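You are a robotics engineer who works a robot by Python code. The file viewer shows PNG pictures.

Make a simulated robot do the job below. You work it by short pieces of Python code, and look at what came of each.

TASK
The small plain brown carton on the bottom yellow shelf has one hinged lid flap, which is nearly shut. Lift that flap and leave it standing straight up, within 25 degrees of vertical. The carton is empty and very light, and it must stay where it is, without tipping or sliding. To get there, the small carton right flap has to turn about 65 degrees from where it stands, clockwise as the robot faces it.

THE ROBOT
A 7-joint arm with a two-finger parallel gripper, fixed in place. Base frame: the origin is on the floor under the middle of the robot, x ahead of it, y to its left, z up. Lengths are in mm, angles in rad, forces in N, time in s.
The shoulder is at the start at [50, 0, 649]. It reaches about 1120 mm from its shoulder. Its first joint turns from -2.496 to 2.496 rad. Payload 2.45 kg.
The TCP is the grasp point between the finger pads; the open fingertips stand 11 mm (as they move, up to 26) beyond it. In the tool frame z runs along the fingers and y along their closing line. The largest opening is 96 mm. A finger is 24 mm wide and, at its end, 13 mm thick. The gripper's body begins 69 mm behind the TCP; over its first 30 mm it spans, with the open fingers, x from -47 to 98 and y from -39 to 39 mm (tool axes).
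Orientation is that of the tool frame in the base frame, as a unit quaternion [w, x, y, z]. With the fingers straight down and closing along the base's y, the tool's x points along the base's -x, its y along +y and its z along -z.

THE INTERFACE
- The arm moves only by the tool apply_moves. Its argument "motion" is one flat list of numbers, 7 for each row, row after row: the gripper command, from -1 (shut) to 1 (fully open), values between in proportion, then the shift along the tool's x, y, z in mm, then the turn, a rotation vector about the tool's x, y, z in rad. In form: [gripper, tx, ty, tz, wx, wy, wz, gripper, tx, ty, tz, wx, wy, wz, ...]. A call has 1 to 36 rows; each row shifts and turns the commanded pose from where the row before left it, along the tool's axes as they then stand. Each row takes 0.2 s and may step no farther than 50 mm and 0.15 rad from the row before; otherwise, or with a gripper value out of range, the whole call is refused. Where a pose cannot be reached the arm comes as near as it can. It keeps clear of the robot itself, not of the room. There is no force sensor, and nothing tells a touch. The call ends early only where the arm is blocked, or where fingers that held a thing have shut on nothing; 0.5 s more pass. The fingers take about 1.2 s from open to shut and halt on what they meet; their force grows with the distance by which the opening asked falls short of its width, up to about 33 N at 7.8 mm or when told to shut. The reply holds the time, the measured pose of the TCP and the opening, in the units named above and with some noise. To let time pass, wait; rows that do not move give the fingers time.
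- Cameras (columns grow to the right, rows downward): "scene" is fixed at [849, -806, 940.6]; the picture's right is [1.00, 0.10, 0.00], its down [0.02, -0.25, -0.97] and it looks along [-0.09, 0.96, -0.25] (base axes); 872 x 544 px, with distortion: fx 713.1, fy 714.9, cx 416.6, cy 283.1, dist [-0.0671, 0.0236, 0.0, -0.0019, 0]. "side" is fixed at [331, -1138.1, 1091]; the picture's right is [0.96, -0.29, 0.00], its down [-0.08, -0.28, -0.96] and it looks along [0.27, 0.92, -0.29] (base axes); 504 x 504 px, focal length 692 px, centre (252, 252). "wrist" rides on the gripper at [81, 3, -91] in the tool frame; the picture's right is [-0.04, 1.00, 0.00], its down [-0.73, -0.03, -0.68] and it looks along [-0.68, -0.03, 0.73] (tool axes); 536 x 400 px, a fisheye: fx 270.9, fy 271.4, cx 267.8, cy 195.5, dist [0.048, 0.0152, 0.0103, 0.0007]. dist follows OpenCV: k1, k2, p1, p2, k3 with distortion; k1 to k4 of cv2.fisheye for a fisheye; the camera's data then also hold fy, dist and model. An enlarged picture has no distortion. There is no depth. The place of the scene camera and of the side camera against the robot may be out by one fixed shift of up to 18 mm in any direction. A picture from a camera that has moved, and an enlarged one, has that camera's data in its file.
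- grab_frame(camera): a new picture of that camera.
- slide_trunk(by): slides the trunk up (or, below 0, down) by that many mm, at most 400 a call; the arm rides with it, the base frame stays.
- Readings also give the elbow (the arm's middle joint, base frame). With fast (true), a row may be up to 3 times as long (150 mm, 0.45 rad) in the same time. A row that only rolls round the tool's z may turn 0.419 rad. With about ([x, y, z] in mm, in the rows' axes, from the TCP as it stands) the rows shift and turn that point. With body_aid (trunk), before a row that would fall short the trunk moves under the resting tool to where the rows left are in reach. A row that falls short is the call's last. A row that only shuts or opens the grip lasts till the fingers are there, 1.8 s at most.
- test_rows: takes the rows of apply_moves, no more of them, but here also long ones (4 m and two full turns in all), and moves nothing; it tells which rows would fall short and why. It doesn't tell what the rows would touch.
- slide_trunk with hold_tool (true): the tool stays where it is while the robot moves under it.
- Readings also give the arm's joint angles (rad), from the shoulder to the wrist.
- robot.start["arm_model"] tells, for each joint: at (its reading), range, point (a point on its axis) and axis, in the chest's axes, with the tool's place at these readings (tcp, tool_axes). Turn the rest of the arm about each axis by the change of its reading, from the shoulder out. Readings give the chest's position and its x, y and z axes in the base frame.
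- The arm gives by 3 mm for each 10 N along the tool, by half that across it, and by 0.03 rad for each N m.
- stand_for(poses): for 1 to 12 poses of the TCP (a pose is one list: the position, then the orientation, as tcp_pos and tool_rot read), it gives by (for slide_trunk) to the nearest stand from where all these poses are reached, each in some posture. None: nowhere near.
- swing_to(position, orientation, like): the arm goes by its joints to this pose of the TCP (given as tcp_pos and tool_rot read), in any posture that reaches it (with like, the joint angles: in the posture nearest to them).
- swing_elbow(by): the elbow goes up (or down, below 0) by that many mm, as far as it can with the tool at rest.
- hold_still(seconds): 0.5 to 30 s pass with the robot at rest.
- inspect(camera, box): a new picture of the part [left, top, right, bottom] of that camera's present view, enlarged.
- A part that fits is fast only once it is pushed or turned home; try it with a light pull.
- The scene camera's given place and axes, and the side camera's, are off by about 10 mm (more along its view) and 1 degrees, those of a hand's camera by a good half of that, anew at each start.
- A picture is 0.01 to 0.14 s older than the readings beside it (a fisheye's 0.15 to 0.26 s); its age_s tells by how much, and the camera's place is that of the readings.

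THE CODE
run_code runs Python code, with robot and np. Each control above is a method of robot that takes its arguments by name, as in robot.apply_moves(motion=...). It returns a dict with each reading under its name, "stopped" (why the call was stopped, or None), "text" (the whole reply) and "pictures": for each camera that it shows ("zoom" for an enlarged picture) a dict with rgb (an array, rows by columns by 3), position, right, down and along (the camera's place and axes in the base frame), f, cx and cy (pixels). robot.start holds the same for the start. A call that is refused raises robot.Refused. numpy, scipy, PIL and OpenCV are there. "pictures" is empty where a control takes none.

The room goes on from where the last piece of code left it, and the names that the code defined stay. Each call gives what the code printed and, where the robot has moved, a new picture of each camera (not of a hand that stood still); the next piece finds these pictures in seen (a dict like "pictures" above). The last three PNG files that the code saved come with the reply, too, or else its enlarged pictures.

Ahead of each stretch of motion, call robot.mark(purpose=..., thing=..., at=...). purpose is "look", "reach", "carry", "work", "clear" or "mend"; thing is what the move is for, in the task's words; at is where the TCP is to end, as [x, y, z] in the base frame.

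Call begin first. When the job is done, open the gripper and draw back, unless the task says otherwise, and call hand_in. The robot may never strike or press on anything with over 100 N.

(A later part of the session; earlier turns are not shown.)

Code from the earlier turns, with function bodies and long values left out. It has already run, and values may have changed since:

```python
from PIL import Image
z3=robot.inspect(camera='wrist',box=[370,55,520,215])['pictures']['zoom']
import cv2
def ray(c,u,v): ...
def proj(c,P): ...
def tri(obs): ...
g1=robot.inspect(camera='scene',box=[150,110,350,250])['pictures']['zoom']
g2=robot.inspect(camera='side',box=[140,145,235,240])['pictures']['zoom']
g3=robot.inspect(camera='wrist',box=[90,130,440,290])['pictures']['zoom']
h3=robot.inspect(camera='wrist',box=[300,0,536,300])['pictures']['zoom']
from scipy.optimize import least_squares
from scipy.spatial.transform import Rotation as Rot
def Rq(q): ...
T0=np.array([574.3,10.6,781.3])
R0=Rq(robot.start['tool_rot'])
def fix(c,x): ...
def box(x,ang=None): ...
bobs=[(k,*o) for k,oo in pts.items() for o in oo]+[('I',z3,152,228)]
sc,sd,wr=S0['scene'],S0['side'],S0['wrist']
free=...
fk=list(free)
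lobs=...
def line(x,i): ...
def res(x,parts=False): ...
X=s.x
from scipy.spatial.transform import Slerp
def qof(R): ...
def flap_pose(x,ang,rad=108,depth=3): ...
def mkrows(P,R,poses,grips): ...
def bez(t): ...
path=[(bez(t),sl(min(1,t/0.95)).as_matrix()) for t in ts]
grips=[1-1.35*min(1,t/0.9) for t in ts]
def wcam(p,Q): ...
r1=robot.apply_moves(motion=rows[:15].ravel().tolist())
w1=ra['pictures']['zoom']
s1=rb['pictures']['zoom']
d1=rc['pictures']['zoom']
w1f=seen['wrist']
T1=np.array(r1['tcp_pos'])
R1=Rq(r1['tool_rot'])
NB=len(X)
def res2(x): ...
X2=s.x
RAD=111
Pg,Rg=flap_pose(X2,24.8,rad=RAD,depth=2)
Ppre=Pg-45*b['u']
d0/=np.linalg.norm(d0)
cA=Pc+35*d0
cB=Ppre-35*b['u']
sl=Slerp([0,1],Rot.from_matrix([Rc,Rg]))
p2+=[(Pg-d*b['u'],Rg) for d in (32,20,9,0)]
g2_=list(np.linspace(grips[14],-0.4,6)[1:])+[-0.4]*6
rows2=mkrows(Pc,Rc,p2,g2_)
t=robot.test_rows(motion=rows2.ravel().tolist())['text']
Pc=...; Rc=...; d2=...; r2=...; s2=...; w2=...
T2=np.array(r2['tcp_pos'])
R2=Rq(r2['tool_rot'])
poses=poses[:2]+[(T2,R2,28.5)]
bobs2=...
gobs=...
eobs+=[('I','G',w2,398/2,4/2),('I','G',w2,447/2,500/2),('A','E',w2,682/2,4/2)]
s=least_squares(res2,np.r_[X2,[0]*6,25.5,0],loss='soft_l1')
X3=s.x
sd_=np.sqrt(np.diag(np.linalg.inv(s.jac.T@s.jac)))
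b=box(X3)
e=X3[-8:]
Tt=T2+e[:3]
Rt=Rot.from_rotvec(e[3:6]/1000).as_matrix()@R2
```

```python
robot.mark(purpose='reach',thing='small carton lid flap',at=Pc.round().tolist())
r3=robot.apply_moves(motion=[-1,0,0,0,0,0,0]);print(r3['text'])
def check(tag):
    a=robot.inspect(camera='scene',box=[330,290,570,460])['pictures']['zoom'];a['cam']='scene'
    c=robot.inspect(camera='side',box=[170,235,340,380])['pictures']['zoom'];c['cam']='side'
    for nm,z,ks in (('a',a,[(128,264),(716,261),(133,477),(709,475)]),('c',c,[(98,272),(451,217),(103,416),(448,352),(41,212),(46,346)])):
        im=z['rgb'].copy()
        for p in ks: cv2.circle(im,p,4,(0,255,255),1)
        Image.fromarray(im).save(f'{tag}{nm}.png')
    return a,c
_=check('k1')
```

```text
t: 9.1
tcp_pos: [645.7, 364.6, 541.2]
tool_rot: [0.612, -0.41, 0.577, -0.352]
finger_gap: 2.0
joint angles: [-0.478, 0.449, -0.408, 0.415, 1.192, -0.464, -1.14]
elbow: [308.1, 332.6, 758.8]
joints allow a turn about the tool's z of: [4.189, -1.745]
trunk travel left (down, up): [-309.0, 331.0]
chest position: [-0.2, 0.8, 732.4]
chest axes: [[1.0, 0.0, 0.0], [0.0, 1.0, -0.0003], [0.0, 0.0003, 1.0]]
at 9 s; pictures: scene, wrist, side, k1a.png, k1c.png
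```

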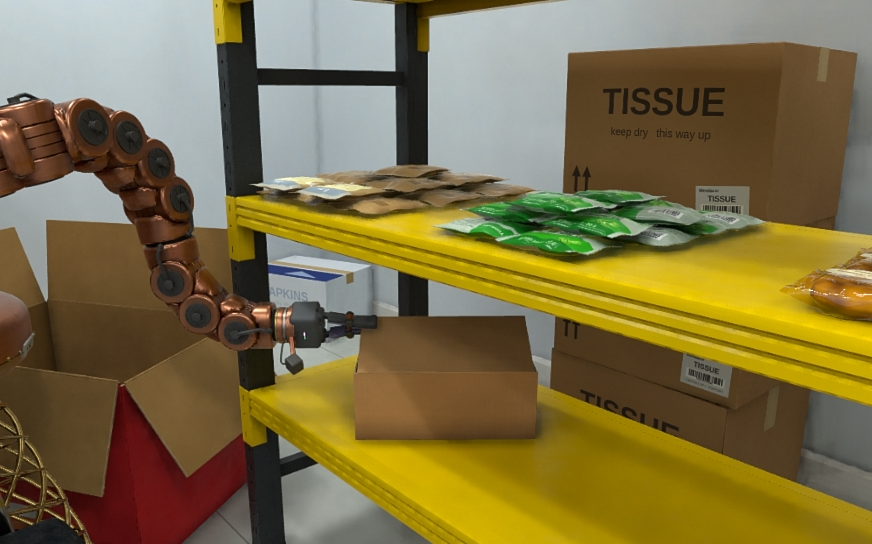

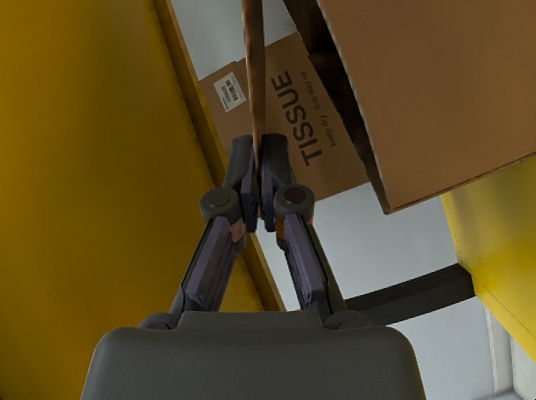

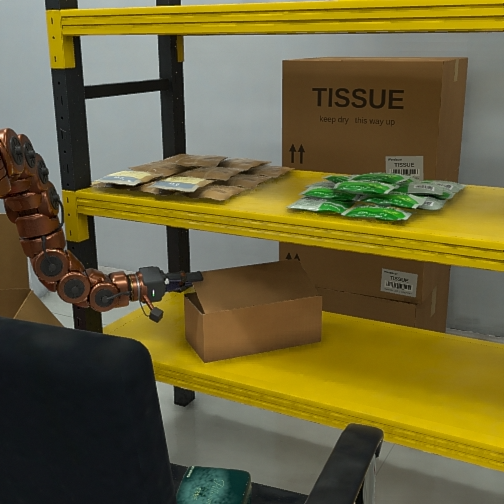

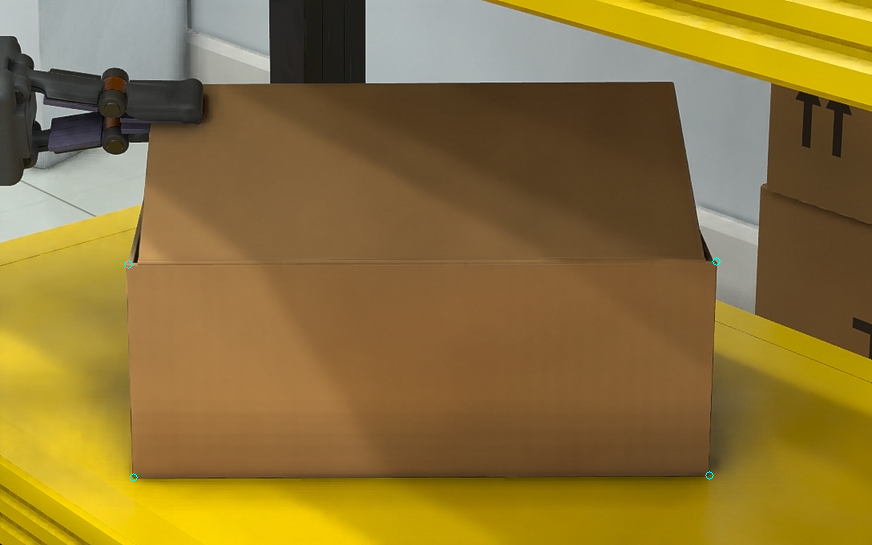

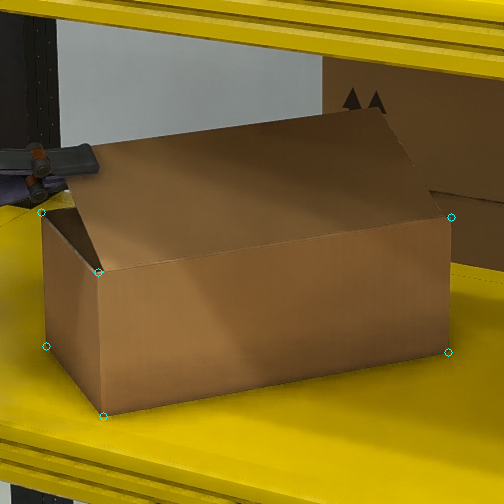

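```python
ab=np.array([113.4,0.2,0]);ax=np.array([0.002,-0.002,1]);ax/=np.linalg.norm(ax)
def arcposes(P,R,degs):
    c=P+R@ab;out=[]
    for d in degs:
        Q=R@Rot.from_rotvec(ax*np.radians(d)).as_matrix();out.append((c-Q@ab,Q))
    return out
steps=np.array([1.5,3]+[3.6]*16+[2.6,1.3]);degs=np.cumsum(steps);print(degs)
arc=arcposes(Pc,Rc,degs)
rows3=mkrows(Pc,Rc,arc,[-1]*len(arc))
t=robot.test_rows(motion=rows3.ravel().tolist())['text'];print(t)
if 'every row' in t:
    robot.mark(purpose='work',thing='small carton lid flap',at=arc[-1][0].round().tolist())
    r4=robot.apply_moves(motion=rows3[:10].ravel().tolist());print(r4['text']);print(arc[9][0],np.array(qof(arc[9][1])))
    _=check('k2')
```

```text
[ 1.5  4.5  8.1 11.7 15.3 18.9 22.5 26.1 29.7 33.3 36.9 40.5 44.1 47.7 51.3 54.9 58.5 62.1 64.7 66. ]
every row is in reach
t: 11.6
tcp_pos: [650.5, 321.7, 590.5]
tool_rot: [0.689, -0.225, 0.67, -0.161]
finger_gap: 2.0
joint angles: [-0.456, 0.389, -0.476, 0.468, 1.241, -0.428, -0.394]
elbow: [290.7, 322.2, 796.6]
joints allow a turn about the tool's z of: [3.316, -2.618]
trunk travel left (down, up): [-309.0, 331.0]
chest position: [0.0, 0.3, 732.8]
chest axes: [[1.0, -0.0002, 0.0], [0.0002, 1.0, -0.0003], [0.0, 0.0003, 1.0]]
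[648.741 322.537 588.743] [ 0.689 -0.227  0.669 -0.161]
at 12 s; pictures: scene, wrist, side, k2a.png, k2c.png
```

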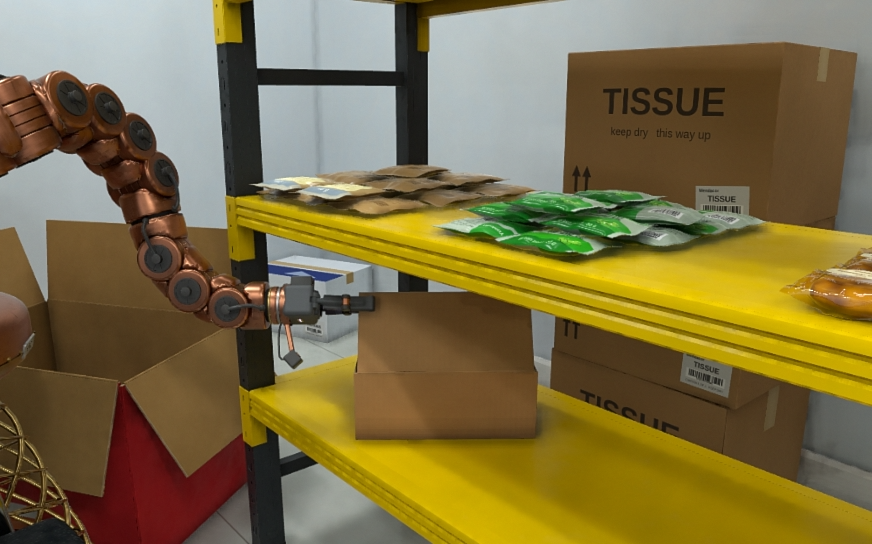

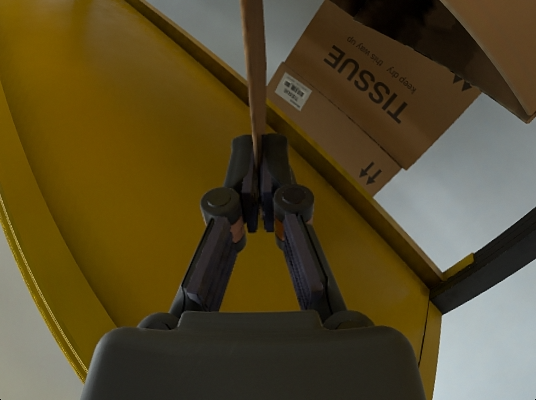

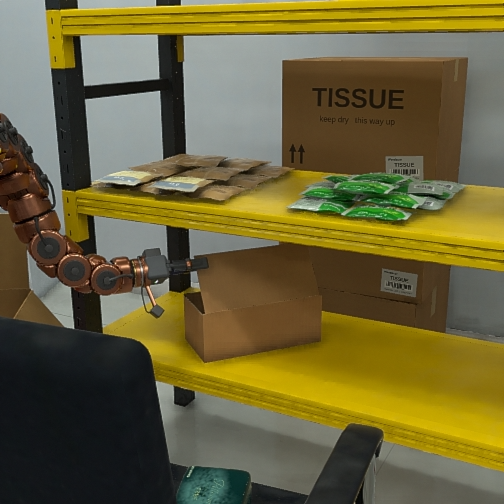

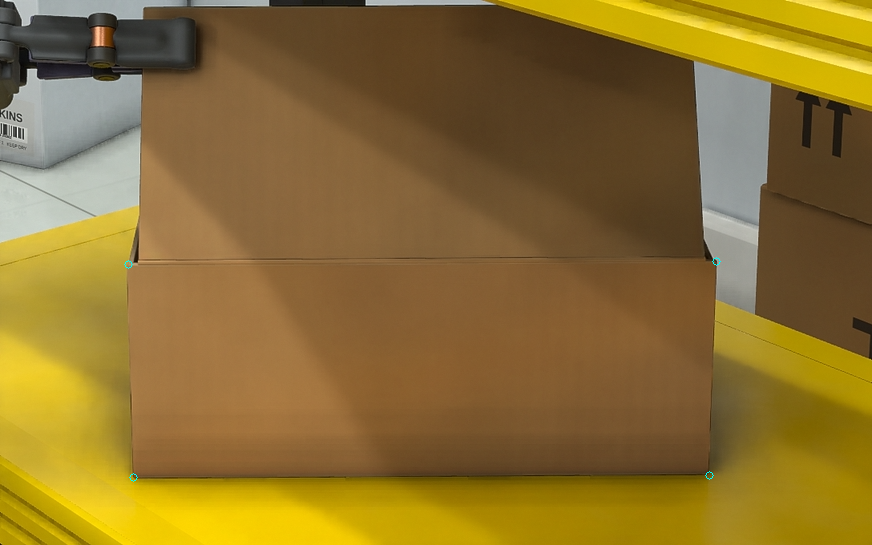

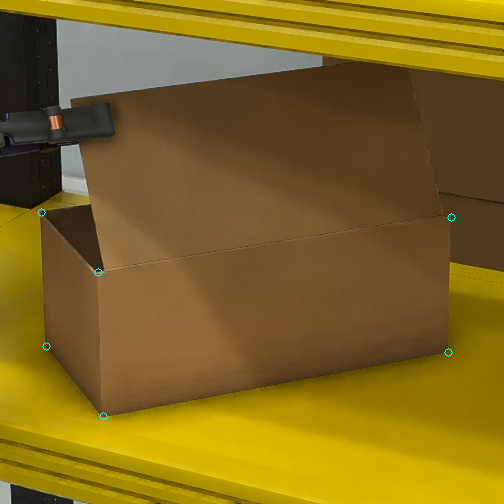

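```python
robot.mark(purpose='work',thing='small carton lid flap',at=arc[-1][0].round().tolist())
r5=robot.apply_moves(motion=rows3[10:].ravel().tolist());print(r5['text']);print(arc[-1][0],np.array(qof(arc[-1][1])))
Pc,Rc=arc[-1]
_=check('k3')
```

```text
t: 13.9
tcp_pos: [656.3, 261.2, 607.9]
tool_rot: [0.706, -0.027, 0.706, 0.037]
finger_gap: 2.0
joint angles: [-0.438, 0.372, -0.468, 0.52, 1.143, -0.438, 0.356]
elbow: [295.1, 300.7, 804.8]
joints allow a turn about the tool's z of: [3.491, -3.316]
trunk travel left (down, up): [-309.0, 331.0]
chest position: [0.7, -0.0, 734.4]
chest axes: [[1.0, -0.0001, 0.0], [0.0001, 1.0, -0.0002], [0.0, 0.0002, 1.0]]
[654.613 261.279 605.75 ] [ 0.707 -0.03   0.705  0.04 ]
at 14 s; pictures: scene, wrist, side, k3a.png, k3c.png
```

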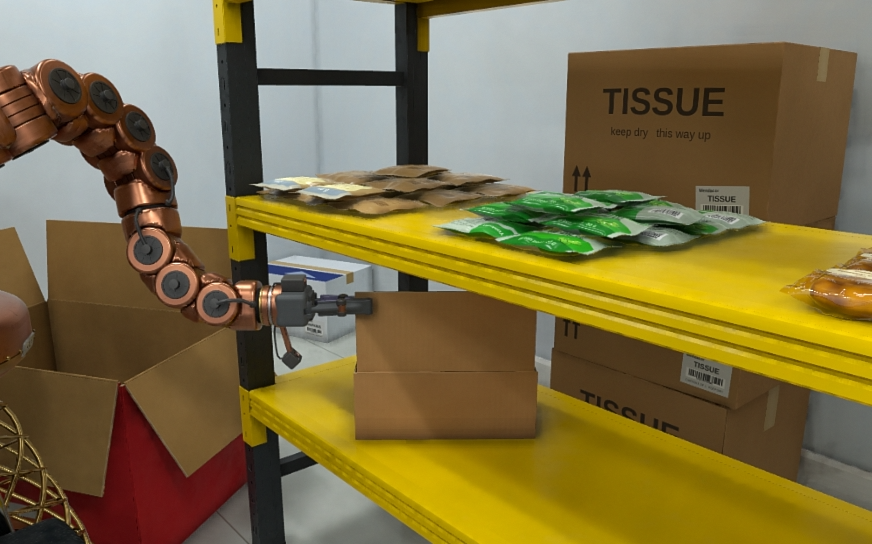

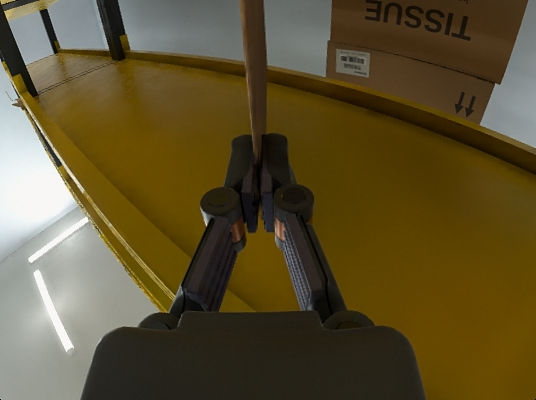

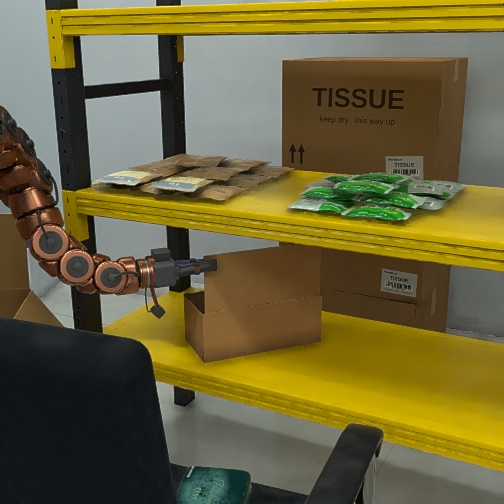

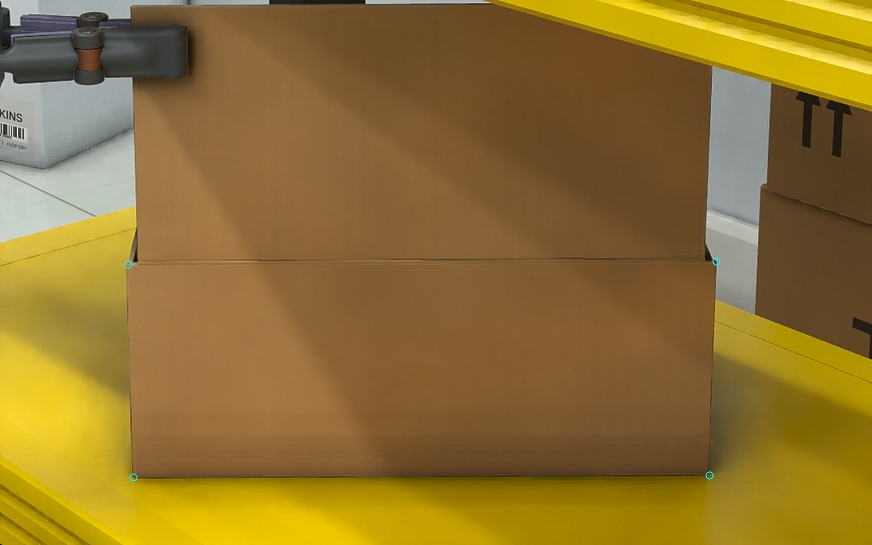

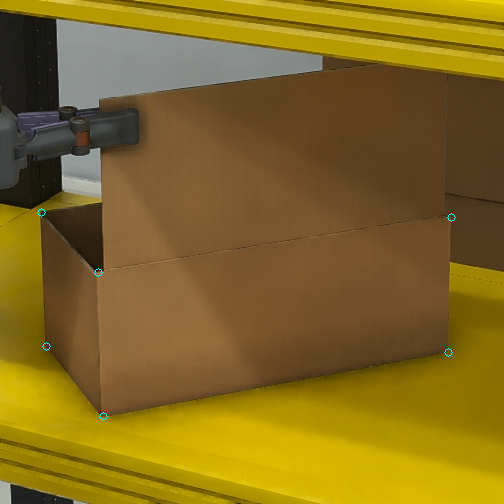

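```python
robot.mark(purpose='clear',thing='small carton lid flap',at=Pc.round().tolist())
r6=robot.apply_moves(motion=[0,0,0,0,0,0,0]);print(r6['text'])
_=check('k4')
```

```text
t: 14.9
tcp_pos: [657.3, 261.7, 608.4]
tool_rot: [0.706, -0.029, 0.707, 0.036]
finger_gap: 48.4
joint angles: [-0.44, 0.37, -0.468, 0.52, 1.143, -0.438, 0.354]
elbow: [295.1, 300.7, 804.8]
joints allow a turn about the tool's z of: [3.491, -3.316]
trunk travel left (down, up): [-309.0, 331.0]
chest position: [0.7, 0.1, 734.4]
chest axes: [[1.0, 0.0, 0.0], [0.0, 1.0, -0.0002], [0.0, 0.0002, 1.0]]
at 15 s; pictures: scene, wrist, side, k4a.png, k4c.png
```

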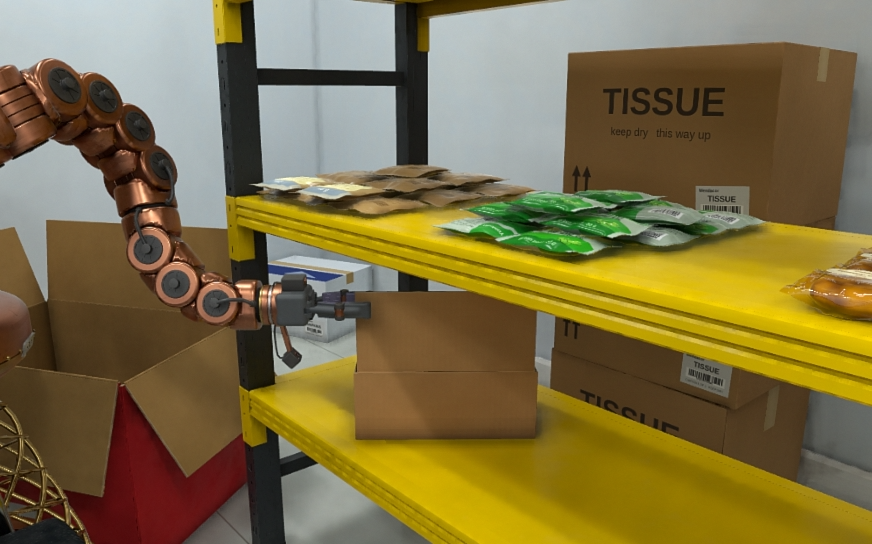

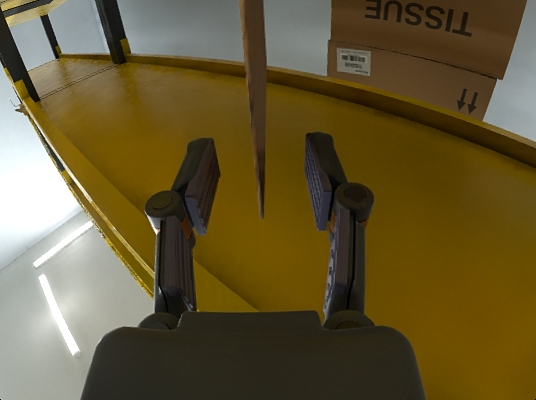

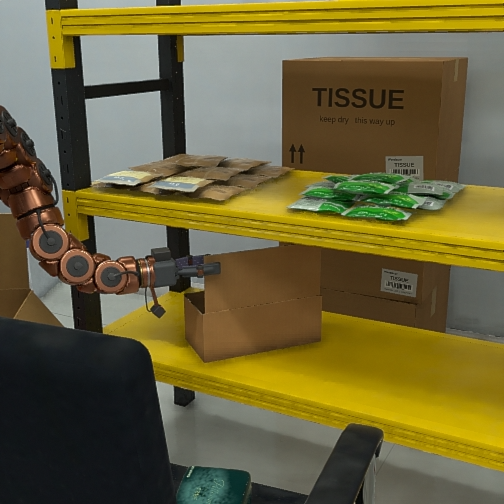

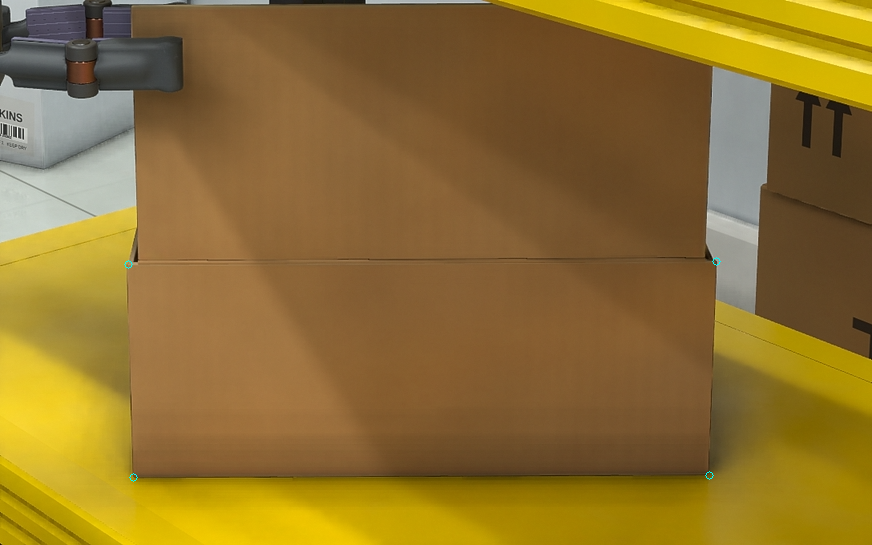

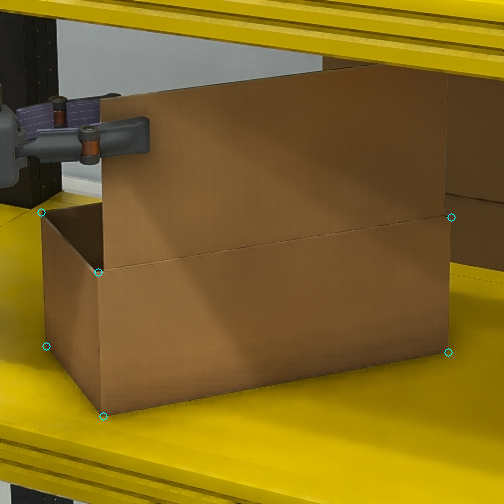

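```python
rows4=np.array([[g,0,0,-d,0,0,0] for g,d in zip([.25,.5,.75,1,1,1],[12,22,28,28,20,10])],float)
t=robot.test_rows(motion=rows4.ravel().tolist())['text'];print(t)
if 'every row' in t:
    robot.mark(purpose='clear',thing='small carton lid flap',at=(Pc-120*Rc[:,2]).round().tolist())
    r7=robot.apply_moves(motion=rows4.ravel().tolist());print(r7['text'])
    import time;time.sleep(2)
    a,c=check('k5')
    for ang in (65,80,85,90,95,100,115):print(ang,proj(fix(c,X3),box(X3,ang)['G'])[0],proj(fix(a,X3),box(X3,ang)['G'])[0])
```

```text
every row is in reach
t: 16.6
tcp_pos: [535.4, 250.5, 608.5]
tool_rot: [0.707, -0.028, 0.705, 0.037]
finger_gap: 95.7
joint angles: [-0.892, 0.386, -0.354, 0.621, 1.333, -0.473, 0.639]
elbow: [193.4, 346.9, 782.0]
joints allow a turn about the tool's z of: [2.618, -3.665]
trunk travel left (down, up): [-309.0, 331.0]
chest position: [0.7, 0.1, 734.4]
chest axes: [[1.0, -0.0001, 0.0], [0.0001, 1.0, -0.0003], [0.0, 0.0003, 1.0]]
65 [75.316 95.161] [141.429   1.614]
80 [88.724 93.795] [135.34   -1.515]
85 [93.604 96.075] [133.259   1.498]
90 [98.633 99.751] [131.178   6.618]
95 [103.773 104.822] [129.115  13.869]
100 [108.982 111.275] [127.088  23.252]
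115 [124.593 138.574] [121.411  63.898]
at 17 s; pictures: scene, wrist, side, k5a.png, k5c.png
```

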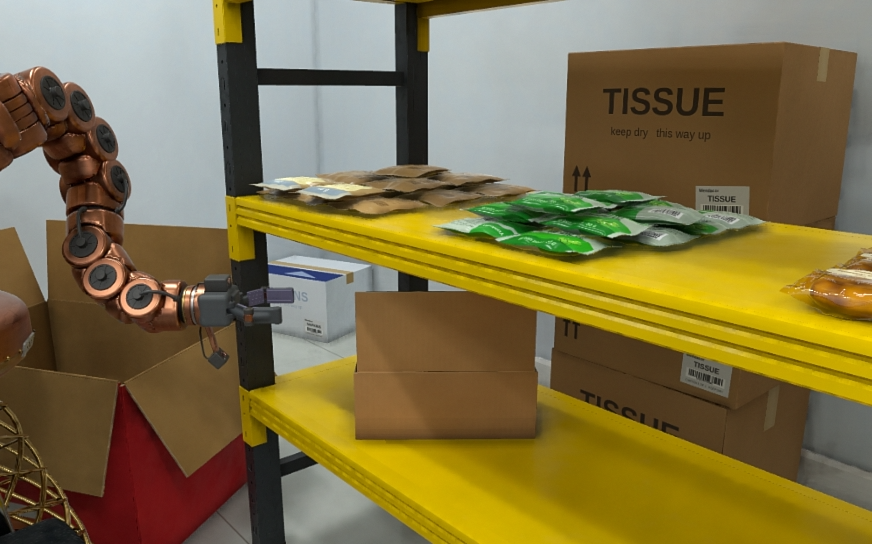

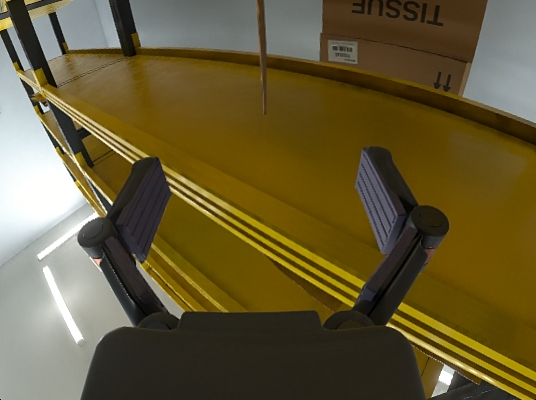

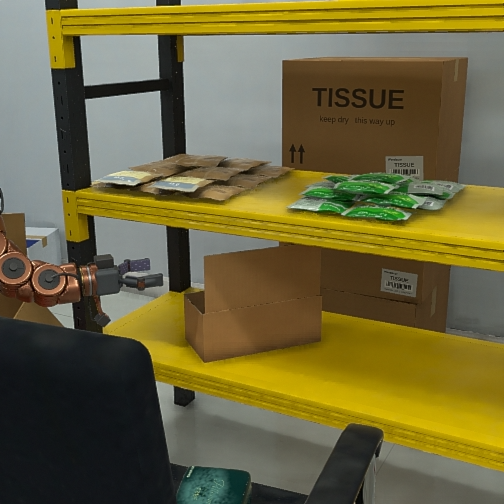

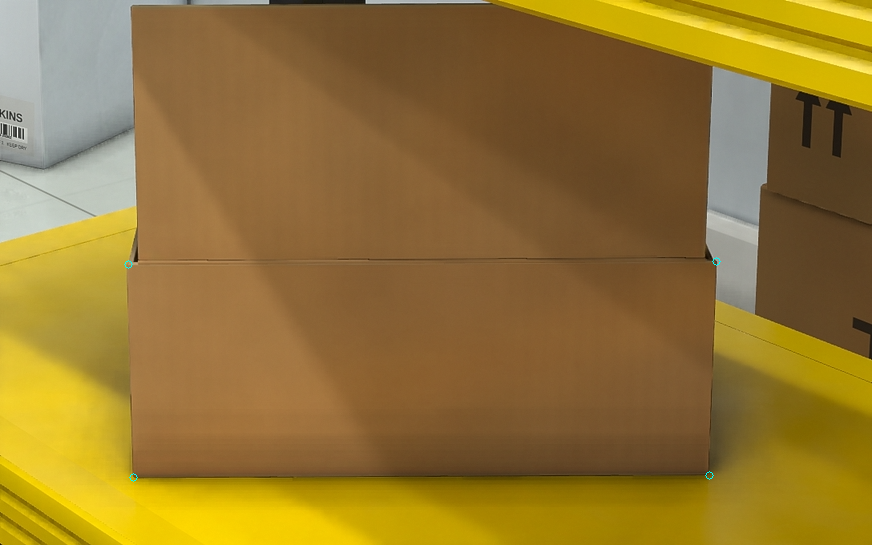

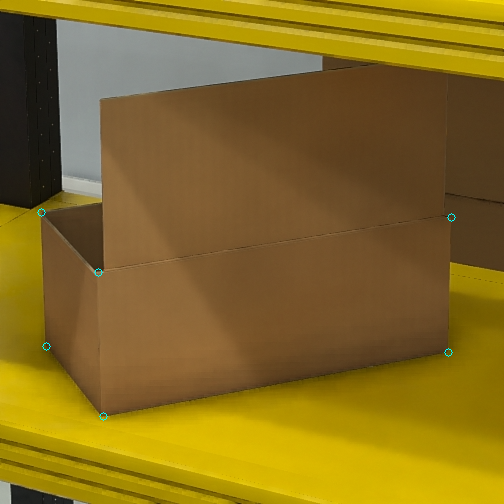

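Request:
hand_in()

```text
Handed in.
```

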